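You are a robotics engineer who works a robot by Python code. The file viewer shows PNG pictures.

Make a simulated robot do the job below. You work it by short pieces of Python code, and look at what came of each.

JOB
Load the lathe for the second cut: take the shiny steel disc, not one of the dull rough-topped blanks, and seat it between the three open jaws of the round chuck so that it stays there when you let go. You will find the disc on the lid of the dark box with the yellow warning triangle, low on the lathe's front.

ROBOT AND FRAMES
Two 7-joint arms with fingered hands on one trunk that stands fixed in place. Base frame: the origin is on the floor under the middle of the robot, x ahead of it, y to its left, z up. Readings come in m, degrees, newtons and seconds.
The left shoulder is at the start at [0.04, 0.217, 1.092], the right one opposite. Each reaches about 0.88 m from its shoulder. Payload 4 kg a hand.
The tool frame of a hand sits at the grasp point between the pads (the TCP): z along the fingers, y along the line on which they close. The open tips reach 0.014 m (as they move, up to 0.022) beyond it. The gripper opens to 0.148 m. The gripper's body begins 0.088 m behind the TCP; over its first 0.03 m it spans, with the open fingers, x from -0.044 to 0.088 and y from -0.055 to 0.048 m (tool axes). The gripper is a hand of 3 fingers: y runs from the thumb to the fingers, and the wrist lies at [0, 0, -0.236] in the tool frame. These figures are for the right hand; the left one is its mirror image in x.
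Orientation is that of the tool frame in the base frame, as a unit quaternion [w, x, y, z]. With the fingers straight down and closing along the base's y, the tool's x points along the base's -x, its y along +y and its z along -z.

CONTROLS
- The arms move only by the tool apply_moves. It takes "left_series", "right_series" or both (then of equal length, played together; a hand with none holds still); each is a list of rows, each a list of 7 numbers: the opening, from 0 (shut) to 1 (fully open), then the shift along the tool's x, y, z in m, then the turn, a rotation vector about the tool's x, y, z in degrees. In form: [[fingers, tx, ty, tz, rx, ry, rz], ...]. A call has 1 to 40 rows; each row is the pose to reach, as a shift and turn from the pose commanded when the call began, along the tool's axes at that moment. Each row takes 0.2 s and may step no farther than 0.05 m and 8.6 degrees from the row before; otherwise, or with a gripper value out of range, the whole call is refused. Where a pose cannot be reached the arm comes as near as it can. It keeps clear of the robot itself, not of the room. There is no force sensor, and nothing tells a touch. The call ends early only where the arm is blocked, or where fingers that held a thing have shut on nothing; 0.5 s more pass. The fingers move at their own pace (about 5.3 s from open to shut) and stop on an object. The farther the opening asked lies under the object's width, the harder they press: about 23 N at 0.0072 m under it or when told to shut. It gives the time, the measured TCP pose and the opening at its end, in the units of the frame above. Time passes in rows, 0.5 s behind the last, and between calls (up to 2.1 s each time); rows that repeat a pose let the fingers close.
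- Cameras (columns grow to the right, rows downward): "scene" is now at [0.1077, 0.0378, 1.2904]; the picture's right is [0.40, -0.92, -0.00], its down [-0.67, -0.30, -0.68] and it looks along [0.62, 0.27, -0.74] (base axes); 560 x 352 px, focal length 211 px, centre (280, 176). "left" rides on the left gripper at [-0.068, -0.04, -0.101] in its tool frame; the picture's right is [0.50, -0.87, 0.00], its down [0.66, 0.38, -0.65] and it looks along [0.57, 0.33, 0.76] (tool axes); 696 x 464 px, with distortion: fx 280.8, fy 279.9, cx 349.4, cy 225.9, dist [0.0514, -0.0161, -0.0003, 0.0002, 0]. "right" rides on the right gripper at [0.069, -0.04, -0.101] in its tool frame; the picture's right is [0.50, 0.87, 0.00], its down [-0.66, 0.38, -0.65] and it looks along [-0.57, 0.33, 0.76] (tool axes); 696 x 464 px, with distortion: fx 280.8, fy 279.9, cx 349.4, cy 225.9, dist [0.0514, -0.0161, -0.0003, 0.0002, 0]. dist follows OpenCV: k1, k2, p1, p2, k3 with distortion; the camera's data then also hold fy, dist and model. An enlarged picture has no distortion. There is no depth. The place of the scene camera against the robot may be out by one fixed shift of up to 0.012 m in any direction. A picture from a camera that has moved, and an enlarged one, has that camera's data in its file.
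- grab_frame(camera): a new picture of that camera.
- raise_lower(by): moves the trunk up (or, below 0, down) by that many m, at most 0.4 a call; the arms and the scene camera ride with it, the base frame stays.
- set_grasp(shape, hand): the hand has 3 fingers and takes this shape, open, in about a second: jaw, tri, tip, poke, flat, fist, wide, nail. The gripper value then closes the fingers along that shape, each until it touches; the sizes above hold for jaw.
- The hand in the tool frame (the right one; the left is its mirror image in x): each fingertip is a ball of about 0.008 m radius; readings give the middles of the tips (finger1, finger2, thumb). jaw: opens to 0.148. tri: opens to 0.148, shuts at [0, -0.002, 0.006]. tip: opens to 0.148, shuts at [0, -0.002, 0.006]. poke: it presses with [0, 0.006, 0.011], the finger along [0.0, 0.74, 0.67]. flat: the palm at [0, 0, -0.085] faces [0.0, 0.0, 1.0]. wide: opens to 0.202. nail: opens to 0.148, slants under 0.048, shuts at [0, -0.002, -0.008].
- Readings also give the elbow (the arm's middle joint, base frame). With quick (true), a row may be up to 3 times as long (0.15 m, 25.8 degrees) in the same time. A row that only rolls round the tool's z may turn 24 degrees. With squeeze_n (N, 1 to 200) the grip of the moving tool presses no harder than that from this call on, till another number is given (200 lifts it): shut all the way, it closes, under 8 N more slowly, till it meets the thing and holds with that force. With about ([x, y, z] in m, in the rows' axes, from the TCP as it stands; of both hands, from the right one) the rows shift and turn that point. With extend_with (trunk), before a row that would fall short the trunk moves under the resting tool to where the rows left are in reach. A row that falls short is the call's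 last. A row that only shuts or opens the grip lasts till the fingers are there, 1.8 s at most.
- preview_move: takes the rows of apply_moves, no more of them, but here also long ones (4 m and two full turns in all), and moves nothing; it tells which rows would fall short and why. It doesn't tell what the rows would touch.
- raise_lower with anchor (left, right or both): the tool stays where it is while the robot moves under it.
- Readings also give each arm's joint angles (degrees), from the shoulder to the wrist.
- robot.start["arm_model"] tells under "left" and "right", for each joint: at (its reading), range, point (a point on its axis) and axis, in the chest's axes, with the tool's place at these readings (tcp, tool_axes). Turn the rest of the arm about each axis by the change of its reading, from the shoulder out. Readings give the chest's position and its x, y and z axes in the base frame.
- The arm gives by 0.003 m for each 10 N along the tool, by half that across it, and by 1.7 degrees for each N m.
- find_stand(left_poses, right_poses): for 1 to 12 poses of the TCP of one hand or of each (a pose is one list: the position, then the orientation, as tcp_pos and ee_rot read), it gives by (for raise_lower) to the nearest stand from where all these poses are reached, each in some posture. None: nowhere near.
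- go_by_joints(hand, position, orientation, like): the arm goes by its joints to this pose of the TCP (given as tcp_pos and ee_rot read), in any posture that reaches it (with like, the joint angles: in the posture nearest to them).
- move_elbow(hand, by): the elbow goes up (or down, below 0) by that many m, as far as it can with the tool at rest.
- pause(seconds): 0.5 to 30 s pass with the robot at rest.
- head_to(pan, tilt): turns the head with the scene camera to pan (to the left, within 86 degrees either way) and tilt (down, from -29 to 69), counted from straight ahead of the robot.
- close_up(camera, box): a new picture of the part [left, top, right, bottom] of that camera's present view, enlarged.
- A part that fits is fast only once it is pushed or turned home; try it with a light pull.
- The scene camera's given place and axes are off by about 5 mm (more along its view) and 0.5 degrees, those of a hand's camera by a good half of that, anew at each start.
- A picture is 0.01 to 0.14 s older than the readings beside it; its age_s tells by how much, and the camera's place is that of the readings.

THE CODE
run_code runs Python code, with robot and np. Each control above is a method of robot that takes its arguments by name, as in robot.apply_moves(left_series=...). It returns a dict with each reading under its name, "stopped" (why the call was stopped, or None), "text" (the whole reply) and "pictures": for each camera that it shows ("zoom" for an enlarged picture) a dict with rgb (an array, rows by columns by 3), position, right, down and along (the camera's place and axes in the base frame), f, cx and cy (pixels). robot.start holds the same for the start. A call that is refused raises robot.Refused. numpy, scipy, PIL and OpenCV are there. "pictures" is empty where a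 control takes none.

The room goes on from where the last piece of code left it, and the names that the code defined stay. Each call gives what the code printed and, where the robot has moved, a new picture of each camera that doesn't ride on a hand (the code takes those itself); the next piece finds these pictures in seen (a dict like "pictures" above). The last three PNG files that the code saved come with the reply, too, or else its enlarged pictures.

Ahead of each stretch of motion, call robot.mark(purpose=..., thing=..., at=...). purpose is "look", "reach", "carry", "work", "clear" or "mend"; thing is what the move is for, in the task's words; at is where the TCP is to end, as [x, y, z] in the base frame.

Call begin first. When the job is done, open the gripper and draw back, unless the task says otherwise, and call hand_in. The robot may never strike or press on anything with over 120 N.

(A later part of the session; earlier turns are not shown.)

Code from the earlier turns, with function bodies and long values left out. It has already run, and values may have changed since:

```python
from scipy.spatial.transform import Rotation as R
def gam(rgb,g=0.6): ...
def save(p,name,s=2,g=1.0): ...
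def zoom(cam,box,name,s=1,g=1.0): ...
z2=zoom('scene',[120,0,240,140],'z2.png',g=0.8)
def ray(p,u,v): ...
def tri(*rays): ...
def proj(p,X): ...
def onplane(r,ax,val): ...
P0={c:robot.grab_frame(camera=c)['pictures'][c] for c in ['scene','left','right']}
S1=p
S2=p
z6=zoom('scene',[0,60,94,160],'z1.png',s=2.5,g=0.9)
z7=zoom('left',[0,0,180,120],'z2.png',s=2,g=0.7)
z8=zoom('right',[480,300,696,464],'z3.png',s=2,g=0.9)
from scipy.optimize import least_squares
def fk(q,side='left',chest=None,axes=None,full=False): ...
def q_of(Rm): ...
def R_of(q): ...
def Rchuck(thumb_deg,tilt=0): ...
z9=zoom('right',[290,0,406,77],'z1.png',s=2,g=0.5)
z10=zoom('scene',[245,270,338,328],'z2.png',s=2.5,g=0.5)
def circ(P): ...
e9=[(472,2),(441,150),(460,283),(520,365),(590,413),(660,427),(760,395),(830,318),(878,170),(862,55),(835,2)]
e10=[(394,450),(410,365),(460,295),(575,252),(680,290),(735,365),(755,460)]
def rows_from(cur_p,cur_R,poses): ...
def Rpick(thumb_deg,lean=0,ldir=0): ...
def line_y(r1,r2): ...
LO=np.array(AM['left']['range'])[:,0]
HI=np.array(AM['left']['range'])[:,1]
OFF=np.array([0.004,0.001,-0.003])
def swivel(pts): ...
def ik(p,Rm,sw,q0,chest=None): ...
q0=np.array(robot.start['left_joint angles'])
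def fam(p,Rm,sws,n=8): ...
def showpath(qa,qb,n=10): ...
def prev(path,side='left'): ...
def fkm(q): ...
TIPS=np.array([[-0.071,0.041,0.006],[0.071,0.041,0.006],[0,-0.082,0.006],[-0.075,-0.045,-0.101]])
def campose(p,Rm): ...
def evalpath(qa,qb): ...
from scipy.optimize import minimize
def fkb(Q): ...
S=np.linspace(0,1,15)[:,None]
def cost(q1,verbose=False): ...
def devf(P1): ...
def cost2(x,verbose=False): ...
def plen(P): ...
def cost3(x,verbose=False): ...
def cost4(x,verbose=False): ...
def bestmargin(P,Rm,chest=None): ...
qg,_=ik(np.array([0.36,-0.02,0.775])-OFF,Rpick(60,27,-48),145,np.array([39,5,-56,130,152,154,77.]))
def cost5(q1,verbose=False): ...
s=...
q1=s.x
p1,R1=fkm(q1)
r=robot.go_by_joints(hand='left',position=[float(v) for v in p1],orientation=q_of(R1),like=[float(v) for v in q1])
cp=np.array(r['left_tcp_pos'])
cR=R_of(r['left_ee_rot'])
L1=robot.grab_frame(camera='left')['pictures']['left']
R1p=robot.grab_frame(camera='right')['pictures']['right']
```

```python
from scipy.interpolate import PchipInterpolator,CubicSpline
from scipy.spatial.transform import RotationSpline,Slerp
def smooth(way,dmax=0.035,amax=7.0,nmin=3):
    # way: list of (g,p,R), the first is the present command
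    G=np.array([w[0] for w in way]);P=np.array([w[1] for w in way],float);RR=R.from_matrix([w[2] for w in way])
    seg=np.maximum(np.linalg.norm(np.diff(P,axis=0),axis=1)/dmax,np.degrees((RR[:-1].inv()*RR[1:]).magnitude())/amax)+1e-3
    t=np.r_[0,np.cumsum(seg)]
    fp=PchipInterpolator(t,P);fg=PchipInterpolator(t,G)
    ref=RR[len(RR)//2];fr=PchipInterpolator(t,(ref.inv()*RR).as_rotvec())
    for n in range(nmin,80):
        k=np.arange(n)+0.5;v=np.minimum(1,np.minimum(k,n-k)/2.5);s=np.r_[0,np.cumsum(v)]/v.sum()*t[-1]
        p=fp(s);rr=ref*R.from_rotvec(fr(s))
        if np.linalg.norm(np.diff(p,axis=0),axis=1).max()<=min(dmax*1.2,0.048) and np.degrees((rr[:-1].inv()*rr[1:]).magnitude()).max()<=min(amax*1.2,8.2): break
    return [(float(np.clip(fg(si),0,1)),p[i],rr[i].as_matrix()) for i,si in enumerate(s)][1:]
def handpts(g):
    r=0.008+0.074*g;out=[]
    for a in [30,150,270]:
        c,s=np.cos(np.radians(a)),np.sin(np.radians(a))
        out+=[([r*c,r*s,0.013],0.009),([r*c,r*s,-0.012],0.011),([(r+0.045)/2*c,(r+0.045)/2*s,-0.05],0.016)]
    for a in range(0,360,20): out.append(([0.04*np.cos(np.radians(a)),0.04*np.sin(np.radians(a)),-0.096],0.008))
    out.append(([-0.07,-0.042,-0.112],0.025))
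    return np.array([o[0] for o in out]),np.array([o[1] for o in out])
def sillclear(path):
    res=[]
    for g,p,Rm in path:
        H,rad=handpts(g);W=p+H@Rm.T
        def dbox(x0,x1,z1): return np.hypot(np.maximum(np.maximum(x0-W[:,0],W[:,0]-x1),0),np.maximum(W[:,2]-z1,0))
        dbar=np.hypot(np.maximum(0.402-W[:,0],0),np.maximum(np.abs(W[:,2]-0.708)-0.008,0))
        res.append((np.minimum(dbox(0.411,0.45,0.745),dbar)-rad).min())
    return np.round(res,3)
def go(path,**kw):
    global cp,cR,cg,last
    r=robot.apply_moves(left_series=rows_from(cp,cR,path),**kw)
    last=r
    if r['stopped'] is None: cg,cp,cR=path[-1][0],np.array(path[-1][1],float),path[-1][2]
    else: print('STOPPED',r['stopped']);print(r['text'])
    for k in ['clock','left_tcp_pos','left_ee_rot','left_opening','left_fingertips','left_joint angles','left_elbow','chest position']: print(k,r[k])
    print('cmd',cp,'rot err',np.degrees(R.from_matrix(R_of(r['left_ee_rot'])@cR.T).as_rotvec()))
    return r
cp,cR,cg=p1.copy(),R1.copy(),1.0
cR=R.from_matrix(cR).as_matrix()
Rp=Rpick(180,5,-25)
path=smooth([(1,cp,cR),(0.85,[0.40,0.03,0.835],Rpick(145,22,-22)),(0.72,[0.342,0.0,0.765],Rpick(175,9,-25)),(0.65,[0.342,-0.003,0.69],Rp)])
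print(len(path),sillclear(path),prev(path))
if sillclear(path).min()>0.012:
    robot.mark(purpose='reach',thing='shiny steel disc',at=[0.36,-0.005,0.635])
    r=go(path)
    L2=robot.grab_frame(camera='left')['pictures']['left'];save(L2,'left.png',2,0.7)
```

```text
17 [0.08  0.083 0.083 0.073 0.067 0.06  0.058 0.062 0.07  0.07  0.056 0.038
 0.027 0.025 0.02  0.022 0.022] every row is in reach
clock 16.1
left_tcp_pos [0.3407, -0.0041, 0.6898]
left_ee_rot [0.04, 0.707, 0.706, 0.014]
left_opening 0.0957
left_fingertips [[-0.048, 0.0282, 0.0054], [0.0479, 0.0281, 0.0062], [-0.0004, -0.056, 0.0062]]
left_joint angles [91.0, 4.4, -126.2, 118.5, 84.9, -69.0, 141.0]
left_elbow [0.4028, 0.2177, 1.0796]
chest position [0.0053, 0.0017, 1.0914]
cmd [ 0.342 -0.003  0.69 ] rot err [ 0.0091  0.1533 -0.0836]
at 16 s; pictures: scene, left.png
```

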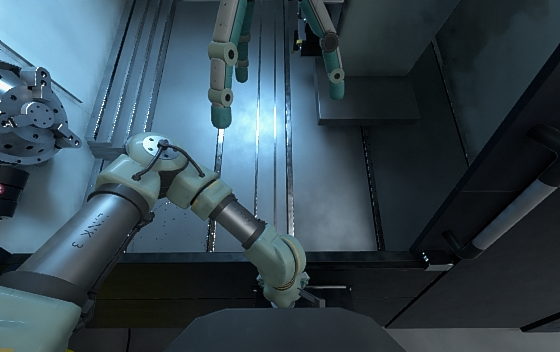

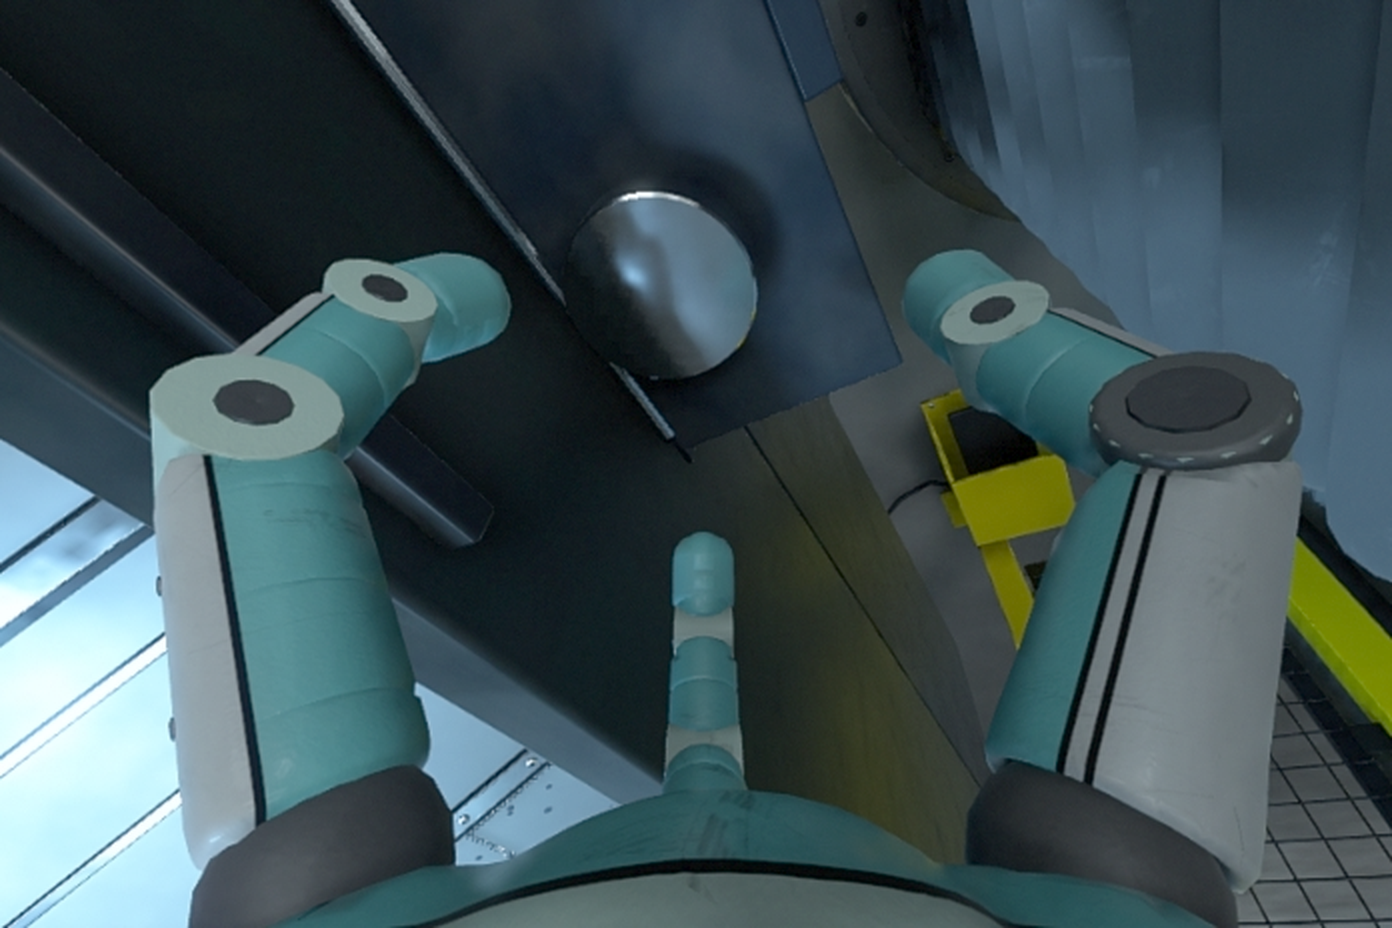

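```python
z11=zoom('left',[245,80,425,200],'z1.png',s=2,g=0.5)
z12=zoom('left',[200,140,470,320],'z2.png',s=2,g=0.5)
z13=zoom('scene',[240,260,340,322],'z3.png',s=2.5,g=0.6)
```

```text
z1.png (460, 696, 3) {'position': array([ 0.2952, -0.0693,  0.7915]), 'right': array([-0.8622,  0.4997, -0.0829]), 'down': array([0.3301, 0.6785, 0.6562]), 'along': array([ 0.3843,  0.5384, -0.75  ]), 'f': 1087.3, 'cx': 402.8, 'cy': 559.4, 'age_s': 0.097}
z2.png (460, 696, 3) {'position': array([ 0.2952, -0.0693,  0.7915]), 'right': array([-0.8622,  0.4997, -0.0829]), 'down': array([0.3301, 0.6785, 0.6562]), 'along': array([ 0.3843,  0.5384, -0.75  ]), 'f': 718.9, 'cx': 383.8, 'cy': 219.3, 'age_s': 0.097}
z3.png (352, 560, 3) {'position': array([0.1224, 0.0002, 1.3025]), 'right': array([ 0.0014, -1.    ,  0.    ]), 'down': array([-0.6472, -0.0009, -0.7623]), 'along': array([ 0.7623,  0.001 , -0.6472]), 'f': 1180.9, 'cx': 224.0, 'cy': -468.0, 'age_s': 0.085}
at 16 s; pictures: z1.png, z2.png, z3.png
```

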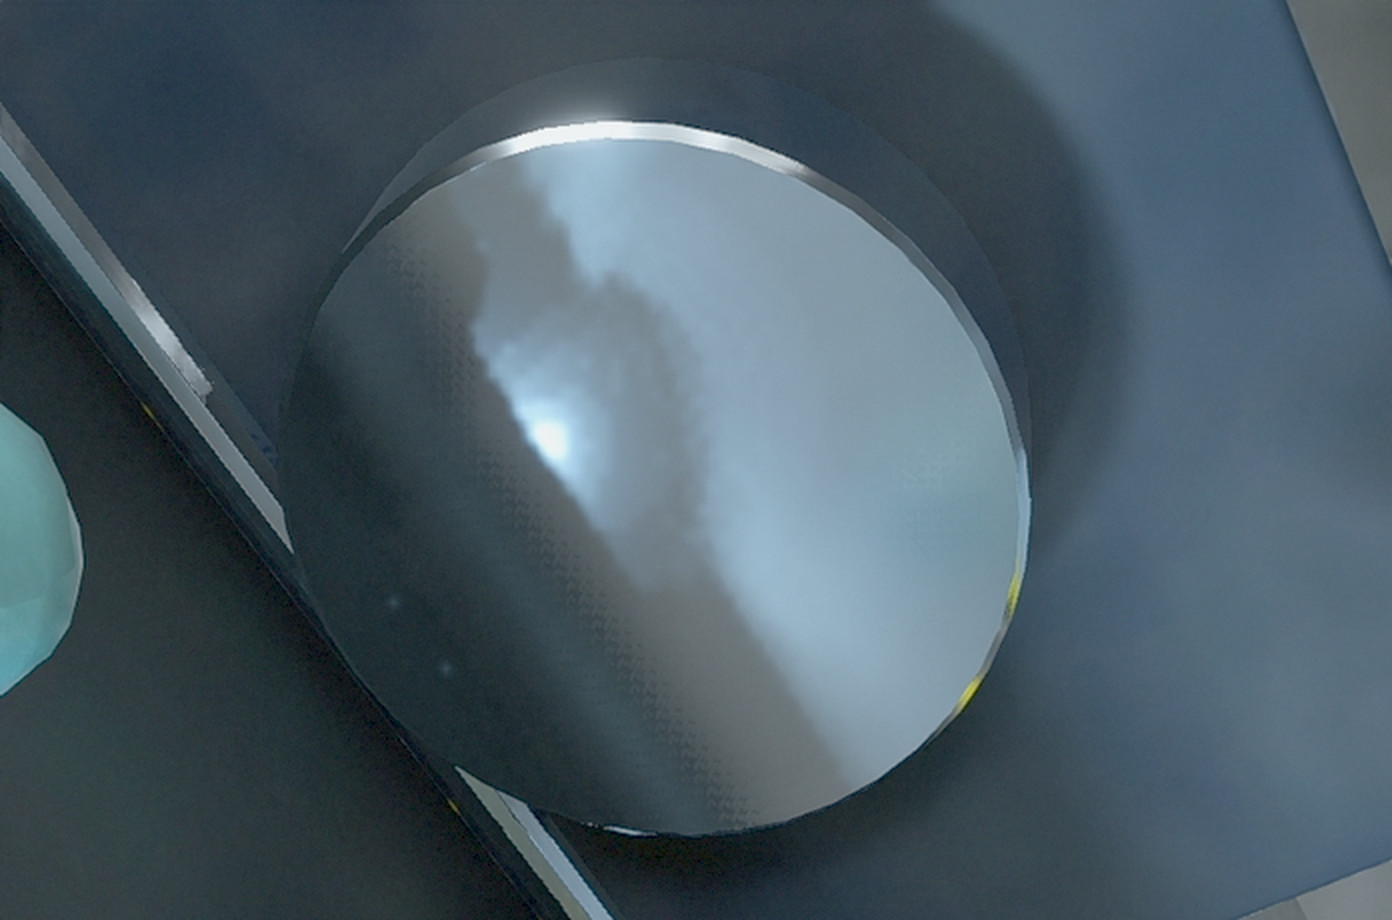

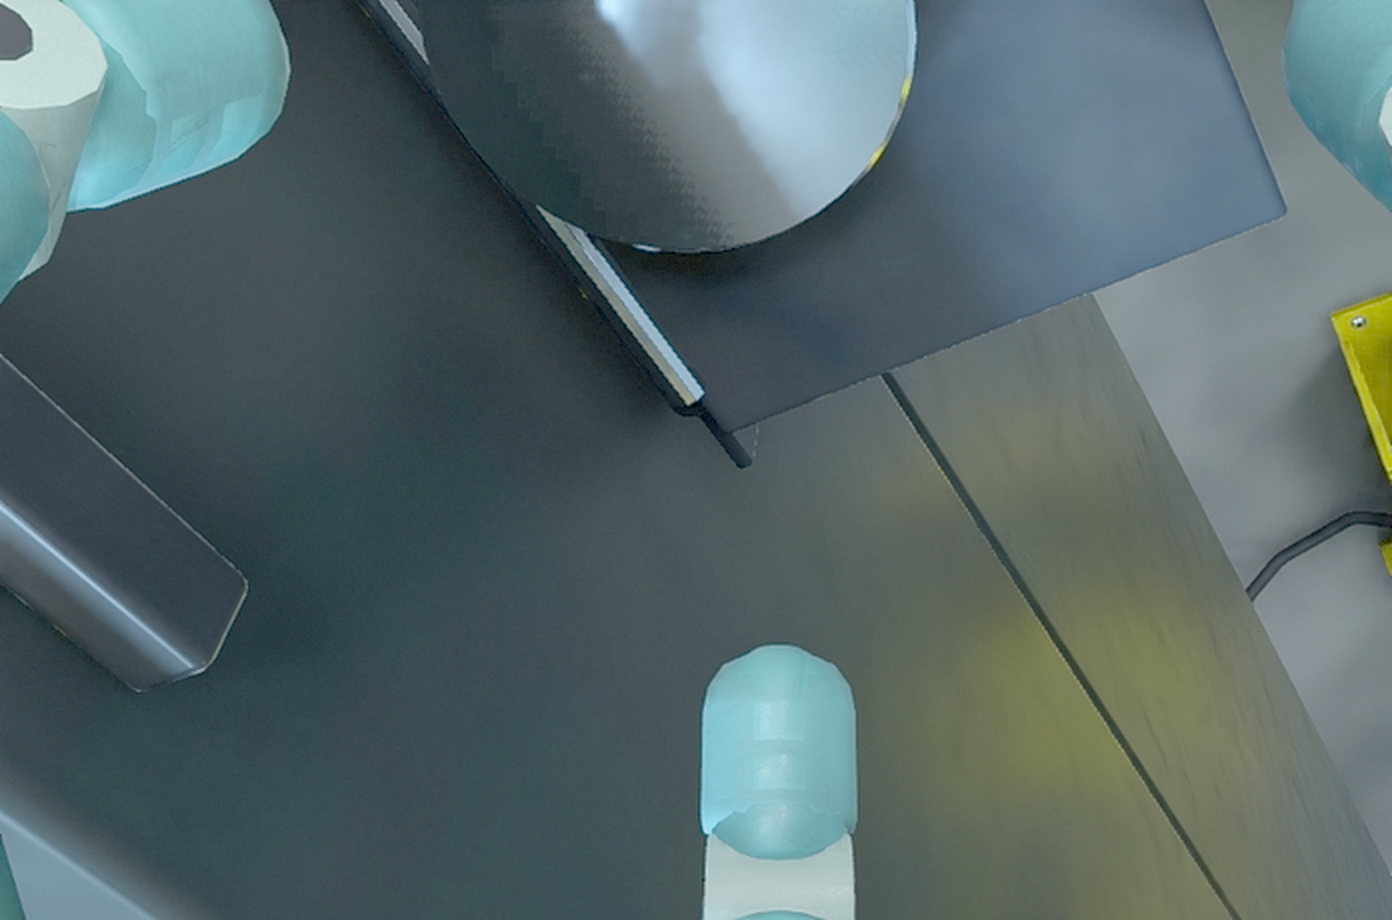

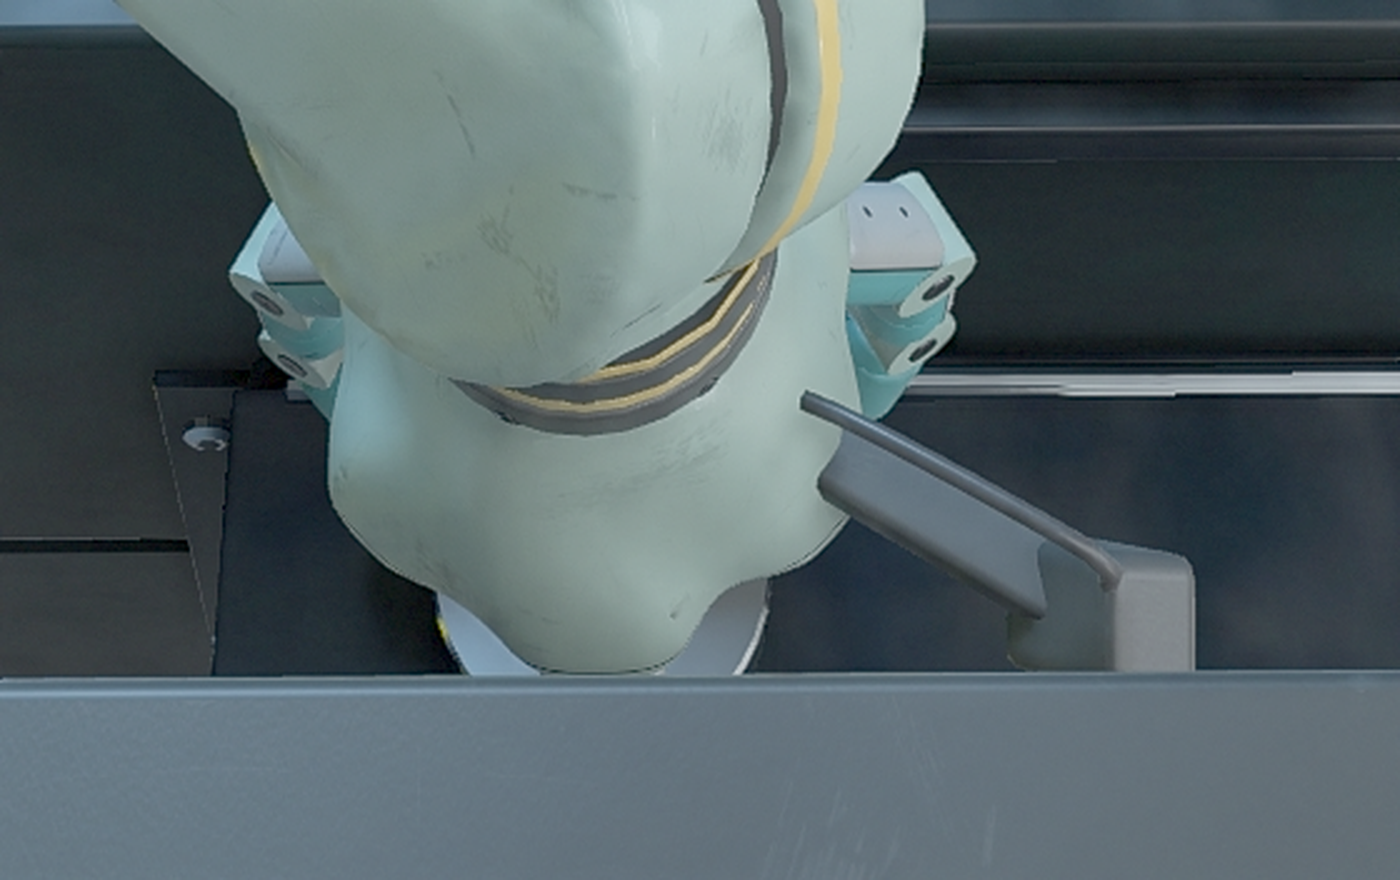

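```python
def tool_of(r): return np.array(r['left_tcp_pos']),R_of(r['left_ee_rot'])
pT,RT=tool_of(last)
camt=RT.T@(L2['position']-pT);camR=RT.T@np.stack([L2['right'],L2['down'],L2['along']],1);print(camt,camR)
def rayt(p,u,v):
    o,d=ray(p,u,v);Cw=np.stack([p['right'],p['down'],p['along']],1);return camR@(Cw.T@d)
T2=np.array(last['left_fingertips']);T1=np.array(robot.start['left_fingertips'])
obs=[(L2,T2[0],[(440,254),(470,256),(495,272),(510,300),(505,328),(490,345)]),(L2,T2[2],[(903,305),(906,280),(925,258),(955,250),(980,254),(912,335)]),
(z12,T2[1],[(702,720),(720,668),(779,645),(838,668),(856,720)]),
(L1,T1[0],[(265,187),(300,180),(335,184),(360,205),(375,235)]),(L1,T1[2],[(1035,240),(1045,205),(1080,184),(1115,179),(1145,186)]),(L1,T1[1],[(703,586),(678,612),(729,612)])]
D=[(T,rayt(p,u/2,v/2)) for p,T,uv in obs for u,v in uv]
def f(x):
    Rd=R.from_rotvec(np.radians(x[3:6])).as_matrix()
    return np.r_[[(np.linalg.norm(np.cross(T-camt-x[:3],Rd@d))-x[6])/0.0005 for T,d in D],x[:3]/0.003,x[3:6]/0.3]
s=least_squares(f,np.r_[np.zeros(6),0.0085]);print(s.x,np.round(s.fun,1));cal=s.x
def fix(p):
    Cw=np.stack([p['right'],p['down'],p['along']],1);Rt=Cw@camR.T
    C2=Rt@R.from_rotvec(np.radians(cal[3:6])).as_matrix()@camR
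    q=dict(p);q['position']=p['position']+Rt@cal[:3];q['right'],q['down'],q['along']=C2.T;return q
a11,a12=fix(z11),fix(z12)
print('hinge',tri(ray(z9,880/2,646/2),ray(z10,237/2.5,262/2.5),ray(a12,696/2,401/2)))
print('lid front corner',tri(ray(z9,1292/2,18/2),ray(a12,1286/2,214/2)))
print('lid corner',tri(ray(z9,937/2,678/2),ray(z10,179/2.5,268/2.5),ray(a12,731/2,433/2)))
print('bar',tri(ray(z9,520/2,540/2),ray(a12,205/2,668/2)),tri(ray(z9,490/2,604/2),ray(a12,138/2,692/2)))
rim=[(345,248),(400,197),(480,150),(560,126),(630,121),(720,133),(810,168),(900,232),(975,320),(1020,430),(1030,510),(1016,605),(975,700),(900,768),(800,819),(700,835),(610,832),(530,809),(457,768),(293,552),(278,470)]
bot=[(400,175),(450,123),(520,83),(600,61),(670,57),(760,72),(850,116),(920,175),(985,260),(1020,345)]
for zt in [0.62,0.625,0.63,0.635]:
    c,rad,sd=circ([onplane(ray(a11,u/2,v/2),2,zt)[:2] for u,v in rim])
    g=lambda zb:[np.linalg.norm(onplane(ray(a11,u/2,v/2),2,zb[0])[:2]-c)-rad for u,v in bot]
    sb=least_squares(g,[zt-0.02]);print(zt,c,rad,sd,'bottom',sb.x,zt-sb.x[0],np.std(sb.fun))
# knuckle of finger1 in the tool frame (side face about 9 mm off the finger's plane)
n=np.array([-0.5,-0.866,0]);rd=np.array([-0.866,0.5,0]);o=camt+cal[:3]
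for nm,(u,v) in dict(k1=(254,401),k1out=(150,400),k2=(384,288),k2out=(323,275)).items():
    d=rayt(L2,u/2,v/2);X=o+d*(0.0095-o@n)/(d@n);print(nm,X@rd,X[2])
```

```text
[-0.069  -0.0376 -0.1024] [[ 0.5     0.6549  0.5666]
 [-0.866   0.3792  0.3259]
 [-0.0015 -0.6536  0.7568]]
[ 0.0002 -0.0002  0.0019  0.2356 -0.2849  0.0116  0.009 ] [ 1.4  0.5 -0.2 -0.3 -0.4  0.5 -1.5 -0.6 -0.2 -0.5  0.4  1.1 -0.5 -0.2
 -0.8  0.7  0.6  0.3 -1.1  0.5  0.2  0.5  0.5  2.1  0.2 -0.5  0.3 -0.5
 -0.6 -1.8  0.1 -0.1  0.6  0.8 -0.9  0. ]
hinge (array([0.4078, 0.0657, 0.5828]), [0.004622166521812194, 0.0036034143697672057, 0.0020134115915626536])
lid front corner (array([0.2953, 0.0821, 0.5701]), [0.004517442138823538, 0.0045174421388235325])
lid corner (array([0.4078, 0.0784, 0.5789]), [0.004915113264508819, 0.0037360211556701915, 0.0022150118574579282])
bar (array([ 0.4071, -0.0023,  0.6991]), [0.0017621869757429894, 0.0017621869757430714]) (array([ 0.417 , -0.0023,  0.6989]), [0.001743907774051322, 0.0017439077740512851])
0.62 [ 0.3593 -0.0123] 0.031684511060809946 0.00014280574118187046 bottom [0.6034] 0.016638391573690403 0.00016680961619793994
0.625 [ 0.3574 -0.0139] 0.030750383774642353 0.00013859552189829537 bottom [0.6089] 0.01614785605660296 0.0001618917126838377
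0.63 [ 0.3555 -0.0156] 0.029816256488481938 0.00013438530261471225 bottom [0.6143] 0.01565732052021407 0.00015697380952952903
0.635 [ 0.3536 -0.0173] 0.028882129202314748 0.00013017508333113497 bottom [0.6198] 0.015166784963519975 0.00015205590675542843
k1 0.06488059289444434 -0.04787496607173836
k1out 0.07161281303109107 -0.0524422284172053
k2 0.06349783422382804 -0.016923693006417745
k2out 0.07041098612289774 -0.020328942684210982
at 16 s; pictures: none, as the robot has not moved
```

```python
def cfix(p,x,shift=None):
    Cw=np.stack([p['right'],p['down'],p['along']],1)
    q=dict(p);q['position']=p['position']+Cw@x[:3]+(0 if shift is None else shift)
    q['right'],q['down'],q['along']=(Cw@R.from_rotvec(np.radians(x[3:6])).as_matrix()).T;return q
def pre(cam,p,u,v):
    Cw=np.stack([p['right'],p['down'],p['along']],1);o,d=ray(p,u,v);return (cam,o,Cw,np.linalg.solve(Cw,d))
def wray(ob,X):
    cam,o,Cw,dc=ob;x=X[cam]
    return o+Cw@x[0]+x[2],Cw@(x[1]@dc)
feat={
'hinge':[pre('r',z9,440,323),pre('s',z10,237/2.5,262/2.5),pre('l',z12,348,200.5)],
'lidfront':[pre('r',z9,646,9),pre('l',z12,643,107)],
'lidcorner':[pre('r',z9,937/2,339),pre('s',z10,179/2.5,268/2.5),pre('l',z12,365.5,216.5)],
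'plate':[pre('r',z9,999/2,767/2),pre('s',z10,93/2.5,261/2.5),pre('l',z12,376,231)],
'bar':[pre('r',z9,260,270),pre('l',z12,102.5,334)],
'barwall':[pre('r',z9,245,302),pre('l',z12,69,346)],
'pedal':[pre('s',P0['scene'],211,276.5),pre('r',P0['right'],475,70),pre('l',P0['left'],344,49.5)],
'near_o':[pre('s',z2,195,138),pre('l',z7,223.5,137.5)],
'near_i':[pre('s',z2,214,136.5),pre('l',z7,121.5,14),pre('s',z6,20,558/2.5)],
'far_o':[pre('s',z2,314,204),pre('r',z8,120,95),pre('s',z6,272,726/2.5)],
'label':[pre('s',z2,177,267),pre('l',P0['left'],167.5,91.5)],
'slide':[pre('s',S2,766/2.4,286/2.4),pre('s',S1,922/2.4,612/2.4),pre('l',L1,318,259)],
}
known=[(pre('r',R1p,631/2,377/2),np.array([0.5068,0.0834,0.8765])+R1@T1[1]),(pre('r',R1p,665/2,205/2),np.array([0.5068,0.0834,0.8765])+R1@T1[0])]
pr=np.array([0.3825,0.0197,1.2158]);Rr=R_of([-0.002,0,1,0]);TR=np.array([[0.0715,0.0412,0.006],[-0.0715,0.0412,0.006],[0,-0.082,0.006]])
known+=[(pre('s',S2,531/2.4,285/2.4),pr+Rr@TR[0]),(pre('s',S2,580/2.4,183/2.4),pr+Rr@TR[1]),(pre('s',S2,809/2.4,220/2.4),pr+Rr@TR[2])]
known+=[(pre('r',P0['right'],702/2,601/2),pr+Rr@TR[1]),(pre('r',P0['right'],292/2,208/2),pr+Rr@TR[2]),(pre('r',P0['right'],1120/2,208/2),pr+Rr@TR[0])]
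rims=[pre('r',z9,u/2,v/2) for u,v in e9]+[pre('s',z10,u/2.5,v/2.5) for u,v in e10]+[pre('l',z11,u/2,v/2) for u,v in rim]
def unpack(x):
    rv=lambda a:R.from_rotvec(np.radians(a)).as_matrix()
    return {'s':(x[0:3],rv(x[3:6]),x[18:21]),'r':(x[6:9],rv(x[9:12]),np.zeros(3)),'l':(x[12:15],rv(x[15:18]),np.zeros(3))}
def rres(ob,X,P):
    o,d=wray(ob,X);dist=np.linalg.norm(P-o);return np.cross(P-o,d)/np.hypot(0.001,0.002*dist)
def F(x):
    X=unpack(x);res=[x[0:3]/[.005,.005,.008],x[3:6]/.5,x[6:9]/[.003,.003,.005],x[9:12]/.3,x[12:15]/[.003,.003,.005],x[15:18]/.3,x[18:21]/.006]
    for i,(k,obsl) in enumerate(feat.items()):
        for ob in obsl: res.append(rres(ob,X,x[25+3*i:28+3*i]))
    for ob,P in known: res.append(rres(ob,X,P))
    for cam in 'rsl':
        c,rad,_=circ([onplane(wray(ob,X),2,x[23])[:2] for ob in rims if ob[0]==cam])
        res.append(np.r_[(c-x[21:23])/0.0012,(rad-x[24])/0.0003])
    res.append([(np.linalg.norm(np.cross(T-camt-camR@X['l'][0],camR@X['l'][1]@camR.T@d))-0.009)/0.001 for T,d in D])
    return np.concatenate(res)
X0=unpack(np.zeros(21))
x0=np.r_[np.zeros(21),0.365,0,0.6,0.036,np.concatenate([tri(*[wray(ob,X0) for ob in o])[0] for o in feat.values()])]
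s=least_squares(F,x0,loss='soft_l1');xb=s.x;XB=unpack(xb)
cov=np.sqrt(np.diag(np.linalg.inv(s.jac.T@s.jac)))
print('cost',s.cost,len(s.fun));print(xb[:21].reshape(-1,3));print('disc',xb[21:25],cov[21:25])
for i,k in enumerate(feat): print(k,xb[25+3*i:28+3*i],cov[25+3*i:28+3*i],[round(float(np.linalg.norm(rres(ob,XB,xb[25+3*i:28+3*i]))),1) for ob in feat[k]])
print([round(float(np.linalg.norm(rres(ob,XB,P))),1) for ob,P in known])
g=lambda zb:[np.linalg.norm(onplane(wray(pre('l',z11,u/2,v/2),XB),2,zb[0])[:2]-c)-rad for u,v in bot]
c,rad,_=circ([onplane(wray(ob,XB),2,xb[23])[:2] for ob in rims if ob[0]=='l']);print(c,rad,least_squares(g,[0.58]).x)
```

```text
cost 11.829262793492106 177
[[-0.0006  0.0011 -0.0009]
 [-0.1959  0.117   0.349 ]
 [-0.0011  0.0018  0.0075]
 [-0.0805 -0.2444 -0.0836]
 [ 0.0006 -0.0016  0.0014]
 [ 0.2026 -0.0958 -0.0027]
 [ 0.0036  0.004  -0.0038]]
disc [ 0.3703 -0.0028  0.5921  0.037 ] [0.0012 0.0011 0.0029 0.0005]
hinge [0.4136 0.0701 0.5724] [0.0018 0.0019 0.0036] [0.3, 0.2, 0.2]
lidfront [0.3    0.082  0.5697] [0.0011 0.0027 0.0048] [0.3, 0.2]
lidcorner [0.4135 0.0828 0.569 ] [0.0018 0.0019 0.0035] [0.2, 0.1, 0.1]
plate [0.4225 0.1039 0.552 ] [0.0018 0.002  0.0036] [0.1, 0.3, 0.1]
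bar [ 0.4141 -0.0004  0.6945] [0.0019 0.0014 0.0021] [0.1, 0.1]
barwall [ 0.4241 -0.0006  0.6946] [0.0019 0.0013 0.0021] [0.0, 0.0]
pedal [0.307  0.5625 0.0083] [0.003  0.0057 0.0154] [0.3, 0.4, 0.1]
near_o [0.5565 0.6452 1.0789] [0.0021 0.0035 0.0034] [0.1, 0.0]
near_i [0.5789 0.6442 1.0739] [0.0024 0.0034 0.0031] [0.4, 0.6, 0.5]
far_o [0.7104 0.6553 0.9416] [0.0106 0.0128 0.0075] [0.6, 0.5, 0.3]
label [0.4977 0.6996 0.9403] [0.002  0.0038 0.0041] [0.6, 0.4]
slide [ 0.9349 -0.1575  0.9129] [0.0053 0.0027 0.002 ] [0.4, 0.4, 0.0]
[0.8, 1.4, 0.2, 0.7, 0.9, 1.8, 1.5, 0.6]
[ 0.3702 -0.0028] 0.03696038715275948 [0.5729]
at 16 s; pictures: none, as the robot has not moved
```

```python
Rp=Rpick(180,5,0)
path=smooth([(cg,cp,cR),(0.63,[0.361,-0.003,0.622],Rp)],dmax=0.02)
print(len(path),prev(path))
robot.mark(purpose='reach',thing='shiny steel disc',at=[0.369,-0.003,0.591])
r=go(path)
L3=robot.grab_frame(camera='left')['pictures']['left'];save(L3,'left.png',2,0.6)
uv=proj(L3,[0.370,-0.003,0.585])[0];print(uv)
z14=zoom('left',[int(uv[0]-130),int(uv[1]-87),int(uv[0]+130),int(uv[1]+87)],'z1.png',s=2,g=0.5)
```

```text
6 every row is in reach
clock 18.5
left_tcp_pos [0.3618, -0.0043, 0.6234]
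left_ee_rot [0.031, 0.707, 0.706, 0.031]
left_opening 0.0941
left_fingertips [[-0.048, 0.0282, 0.0054], [0.0478, 0.0272, 0.0064], [-0.0001, -0.0536, 0.0062]]
left_joint angles [82.7, 2.7, -129.3, 107.0, 80.9, -67.5, 135.4]
left_elbow [0.3994, 0.2118, 1.03]
chest position [0.0053, 0.0016, 1.0914]
cmd [ 0.361 -0.003  0.622] rot err [ 0.0035 -0.0249 -0.0809]
[342.9476 176.1987]
z1.png (460, 696, 3) {'position': array([ 0.3131, -0.0731,  0.7204]), 'right': array([-0.8622,  0.501 , -0.0758]), 'down': array([0.3207, 0.6554, 0.6838]), 'along': array([ 0.3923,  0.5653, -0.7256]), 'f': 746.4, 'cx': 367.2, 'cy': 360.8, 'age_s': 0.09}
at 18 s; pictures: scene, left.png, z1.png
```

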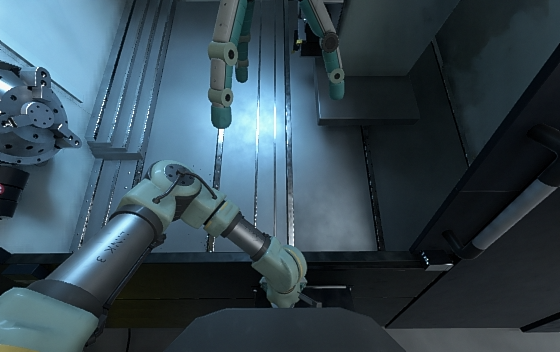

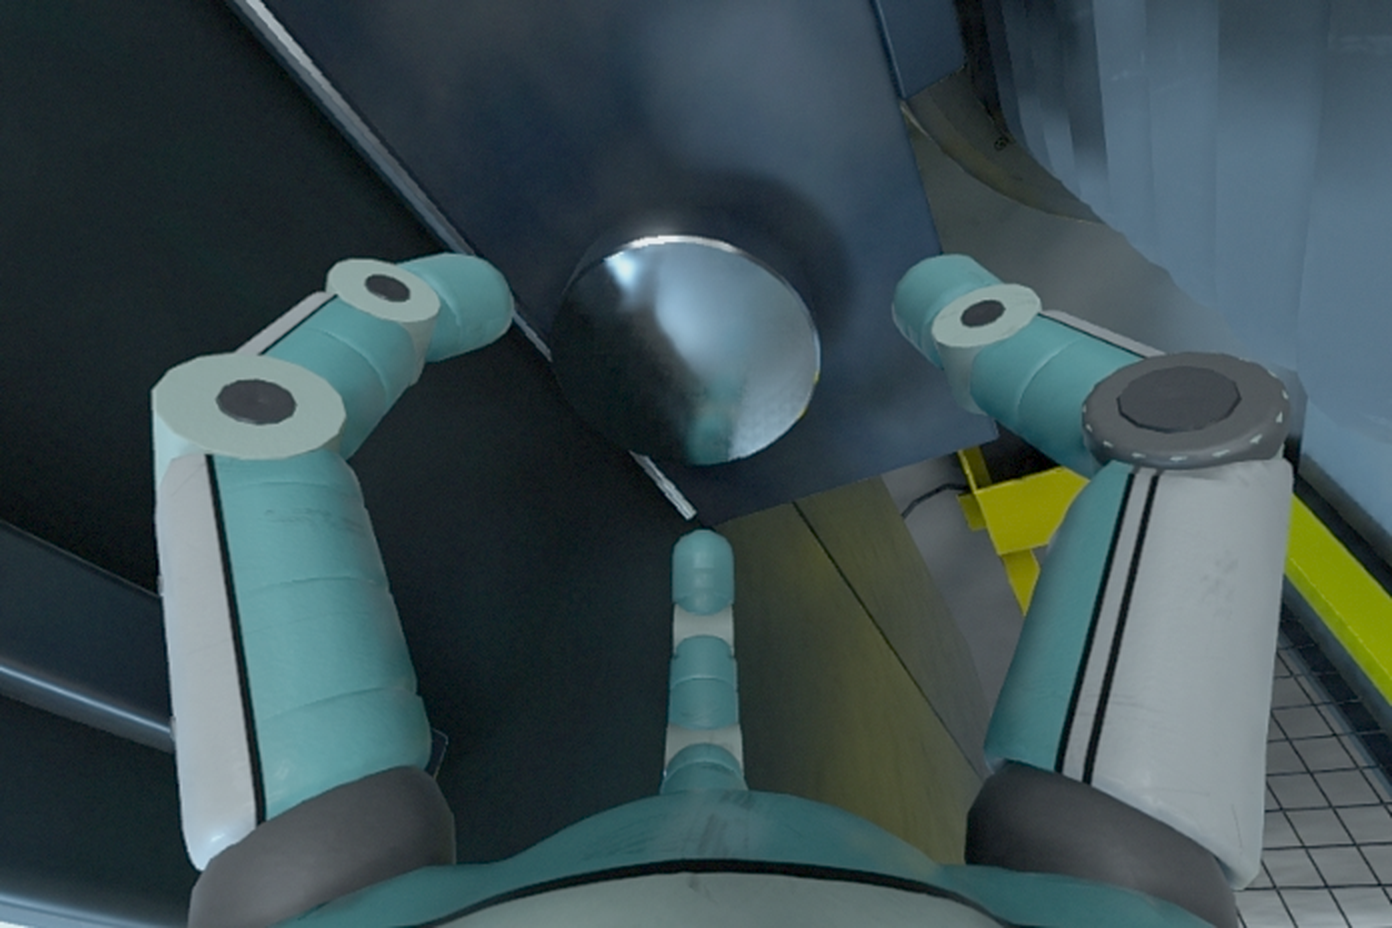

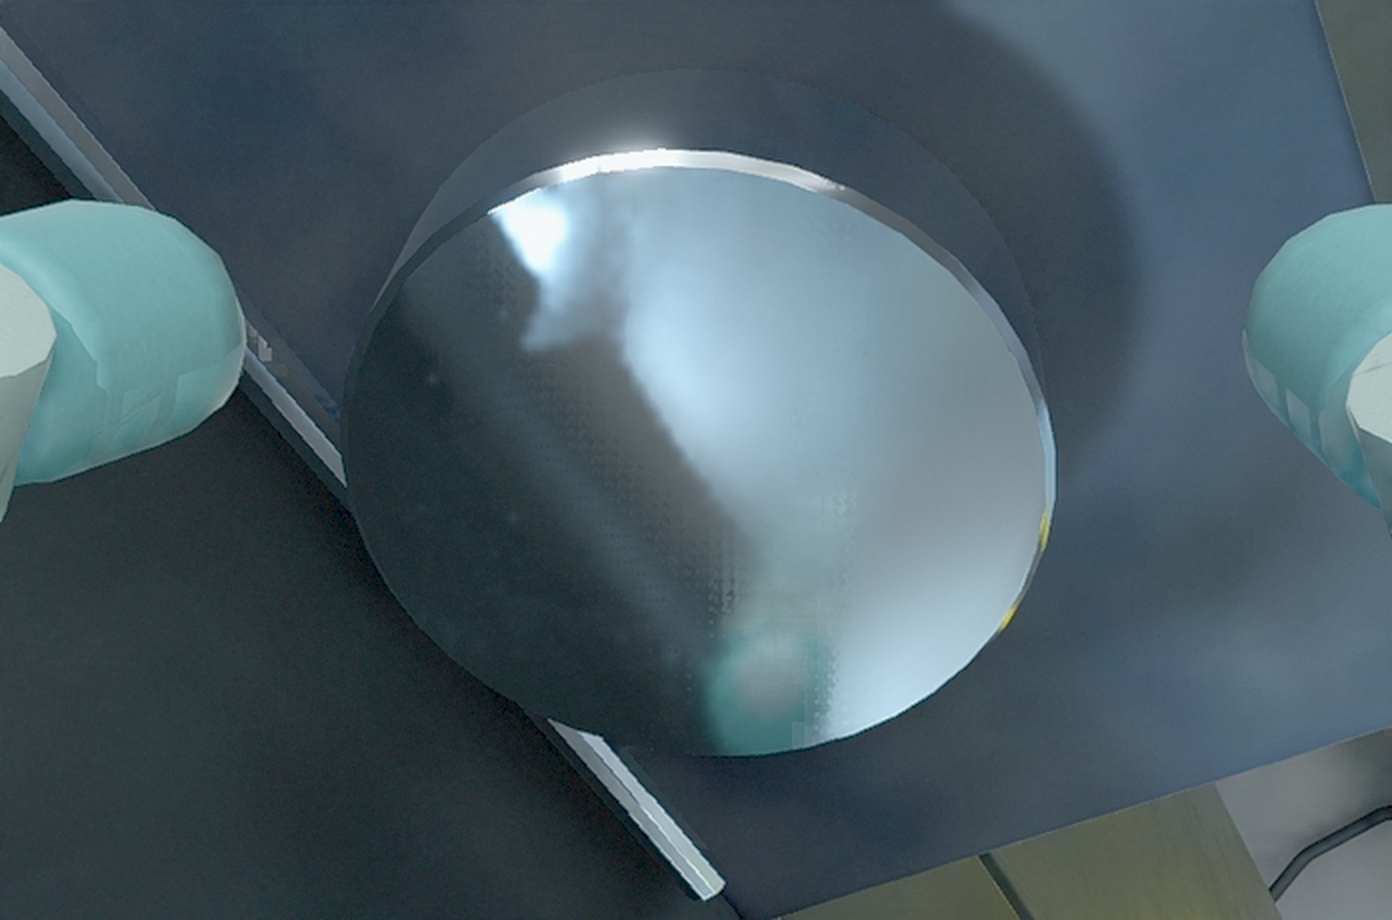

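```python
rim2=[(378,302),(430,235),(500,190),(580,160),(660,149),(750,156),(840,186),(930,238),(1000,312),(1046,405),(1056,480),(1046,548),(1010,625),(945,682),(860,733),(740,757),(640,748),(550,719),(450,655),(385,578),(345,485),(343,410)]
bot2=[(440,187),(490,137),(560,98),(630,75),(700,68),(780,77),(860,108),(930,152),(990,220)]
for zt in [0.586,0.589,0.592,0.595,0.598]:
    a=circ([onplane(wray(pre('l',z11,u/2,v/2),XB),2,zt)[:2] for u,v in rim]);b=circ([onplane(wray(pre('l',z14,u/2,v/2),XB),2,zt)[:2] for u,v in rim2])
    g=lambda zb:[np.linalg.norm(onplane(wray(pre('l',z14,u/2,v/2),XB),2,zb[0])[:2]-b[0])-b[1] for u,v in bot2]
    print(zt,a[0],round(a[1],5),b[0],round(b[1],5),round(b[2],5),zt-least_squares(g,[0.575]).x)
print(tri(wray(pre('l',z12,348,200.5),XB),wray(pre('l',z14,715/2,893/2),XB)))
print(tri(wray(pre('l',z12,643,107),XB),wray(pre('l',L3,998/2,440/2),XB)))
pT,RT=tool_of(last);print(RT.T@(L3['position']-pT),camt, cR.T@(L3['position']-cp))
```

```text
0.586 [ 0.3725 -0.0007] 0.0381 [ 0.3715 -0.0007] 0.03801 0.00018 [0.0201]
0.589 [ 0.3714 -0.0018] 0.03753 [ 0.3702 -0.0023] 0.03715 0.00018 [0.0197]
0.592 [ 0.3702 -0.0028] 0.03697 [ 0.3689 -0.004 ] 0.03629 0.00017 [0.0192]
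0.595 [ 0.3691 -0.0038] 0.03641 [ 0.3675 -0.0056] 0.03543 0.00017 [0.0188]
0.598 [ 0.3679 -0.0048] 0.03585 [ 0.3662 -0.0073] 0.03456 0.00016 [0.0183]
(array([0.4156, 0.0736, 0.5675]), [0.0005117553282774032, 0.0005117549756126305])
(array([0.3   , 0.0829, 0.5681]), [0.00025923782903903127, 0.00025923757541447])
[-0.0689 -0.0399 -0.1009] [-0.069  -0.0376 -0.1024] [-0.0701 -0.0391 -0.1022]
at 18 s; pictures: none, as the robot has not moved
```

```python
PG=[0.3695,-0.0012,0.586]
robot.mark(purpose='reach',thing='shiny steel disc',at=PG)
path=smooth([(cg,cp,cR),(0.63,[0.368,-0.0015,0.605],Rp),(0.61,PG,Rp)],dmax=0.01)
path+=[(0.61,np.array(PG),Rp),(0.40,np.array(PG),Rp)]
r=go(path)
L4=robot.grab_frame(camera='left')['pictures']['left'];save(L4,'left.png',2,0.6)
z15=zoom('left',[205,125,495,318],'z1.png',s=2,g=0.5)
```

```text
clock 21.1
left_tcp_pos [0.3677, -0.0028, 0.5881]
left_ee_rot [0.027, 0.707, 0.706, 0.026]
left_opening 0.0684
left_fingertips [[-0.0367, 0.0214, 0.0058], [0.0371, 0.0205, 0.0061], [0.0, -0.041, 0.0053]]
left_joint angles [75.8, 4.7, -126.6, 100.4, 79.4, -68.9, 129.3]
left_elbow [0.39, 0.2226, 0.9834]
chest position [0.0048, 0.0016, 1.0915]
cmd [ 0.3695 -0.0012  0.586 ] rot err [-0.0774  0.7038 -0.0845]
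z1.png (460, 696, 3) {'position': array([ 0.3212, -0.0698,  0.6858]), 'right': array([-0.8622,  0.5023, -0.0652]), 'down': array([0.3305, 0.6553, 0.6791]), 'along': array([ 0.3839,  0.564 , -0.7311]), 'f': 670.8, 'cx': 346.6, 'cy': 240.1, 'age_s': 0.084}
at 21 s; pictures: scene, left.png, z1.png
```

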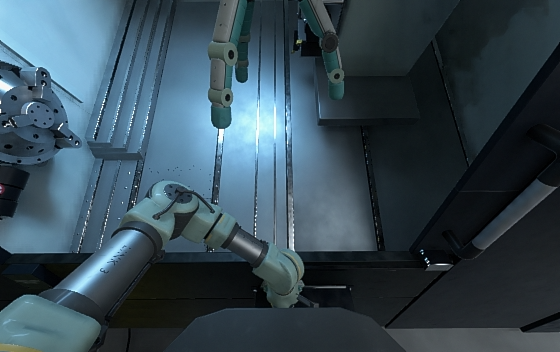

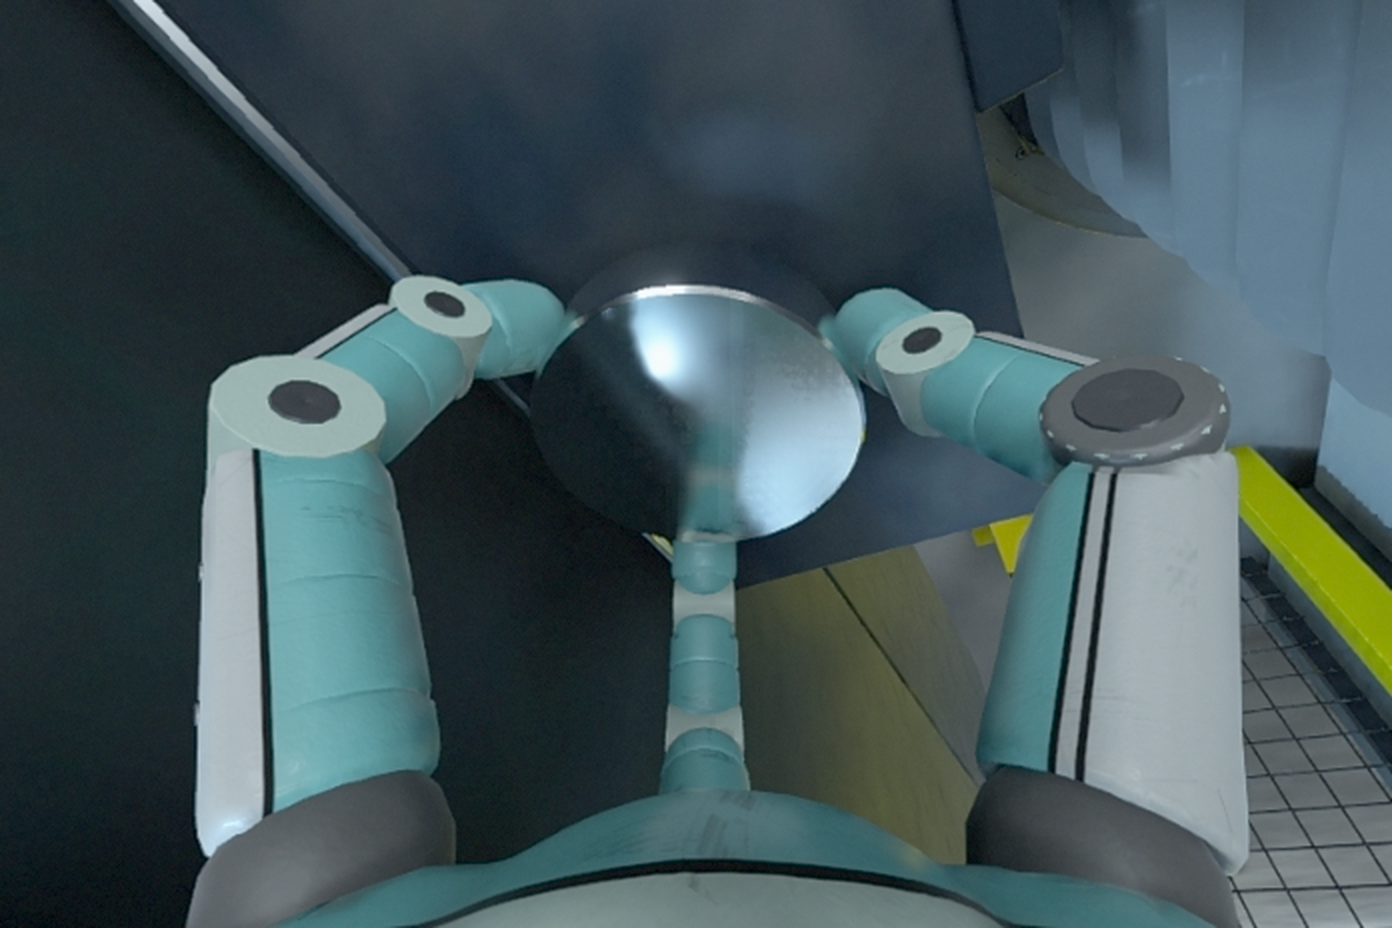

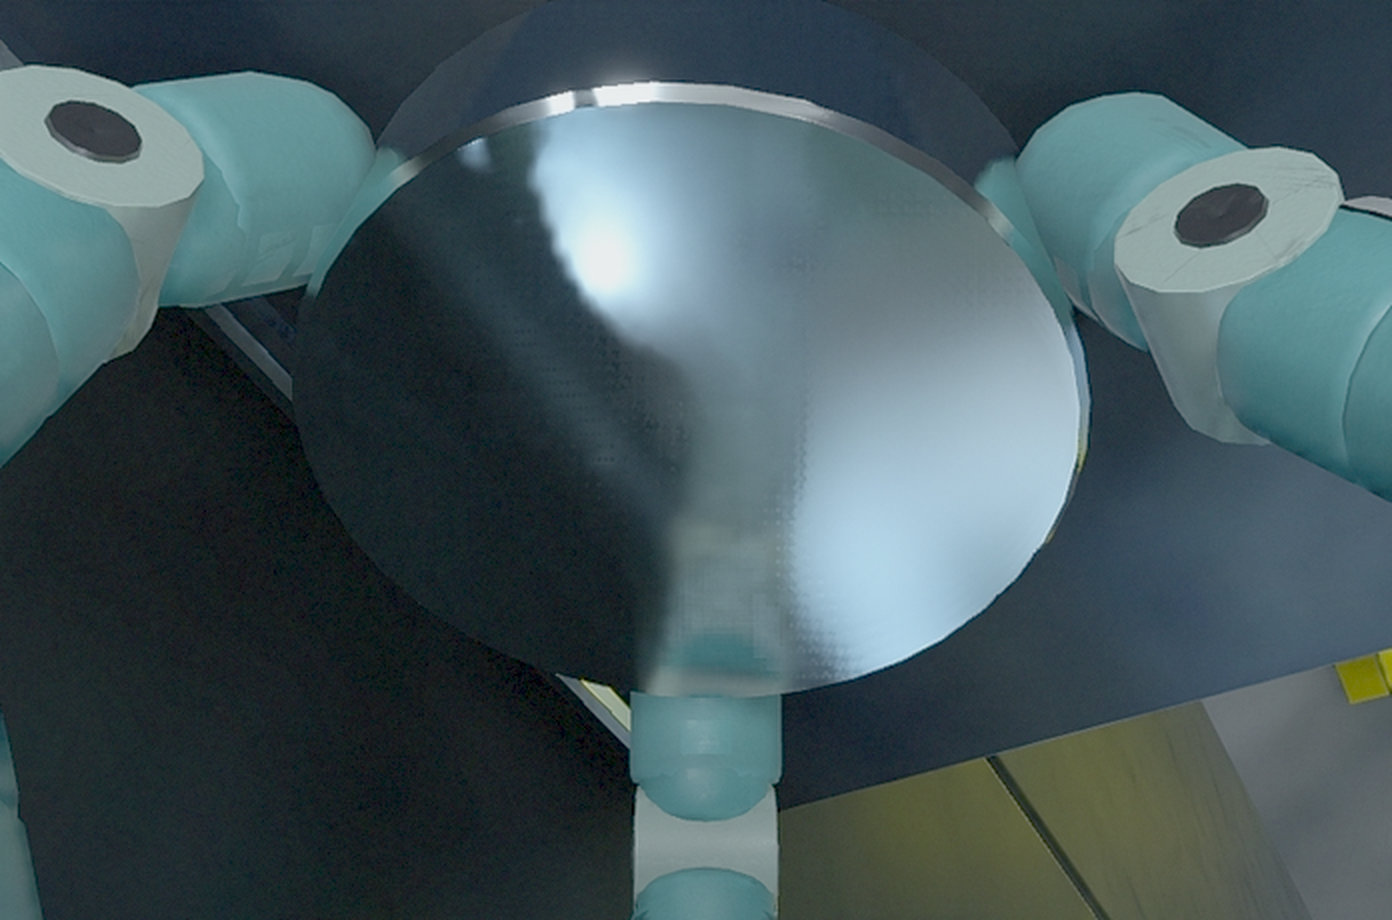

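```python
robot.mark(purpose='carry',thing='shiny steel disc',at=[0.66,0.63,1.052])
path=smooth([(cg,cp,cR),(cg,[0.366,-0.001,0.605],Rp),(cg,[0.352,0.0,0.66],Rp)],dmax=0.015)
r=go(path)
z16=zoom('left',[205,105,495,298],'z1.png',s=2,g=0.5)
z17=zoom('scene',[0,62,94,121],'z2.png',s=2.5,g=0.9)
z18=zoom('scene',[0,97,94,156],'z3.png',s=2.5,g=0.9)
```

```text
clock 22.9
left_tcp_pos [0.3526, 0.0005, 0.6604]
left_ee_rot [0.031, 0.706, 0.707, 0.03]
left_opening 0.0683
left_fingertips [[-0.0367, 0.0214, 0.0058], [0.0371, 0.0205, 0.0061], [0.0, -0.041, 0.0053]]
left_joint angles [84.9, 5.4, -124.8, 113.6, 84.3, -74.0, 138.6]
left_elbow [0.4033, 0.226, 1.0429]
chest position [0.0058, 0.0017, 1.0915]
cmd [0.352 0.    0.66 ] rot err [-0.0845  0.0561  0.0774]
z1.png (460, 696, 3) {'position': array([ 0.3042, -0.0692,  0.757 ]), 'right': array([-0.8634,  0.4988, -0.0759]), 'down': array([0.3193, 0.6566, 0.6834]), 'along': array([ 0.3907,  0.5658, -0.7261]), 'f': 671.3, 'cx': 346.6, 'cy': 287.3, 'age_s': 0.092}
z2.png (352, 560, 3) {'position': array([0.123 , 0.0002, 1.3024]), 'right': array([ 0.0014, -1.    ,  0.    ]), 'down': array([-0.6476, -0.0009, -0.762 ]), 'along': array([ 0.762 ,  0.0011, -0.6476]), 'f': 1256.2, 'cx': 1668.1, 'cy': 679.4, 'age_s': 0.079}
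z3.png (352, 560, 3) {'position': array([0.123 , 0.0002, 1.3024]), 'right': array([ 0.0014, -1.    ,  0.    ]), 'down': array([-0.6476, -0.0009, -0.762 ]), 'along': array([ 0.762 ,  0.0011, -0.6476]), 'f': 1256.2, 'cx': 1668.1, 'cy': 470.9, 'age_s': 0.079}
at 23 s; pictures: scene, z1.png, z2.png, z3.png
```

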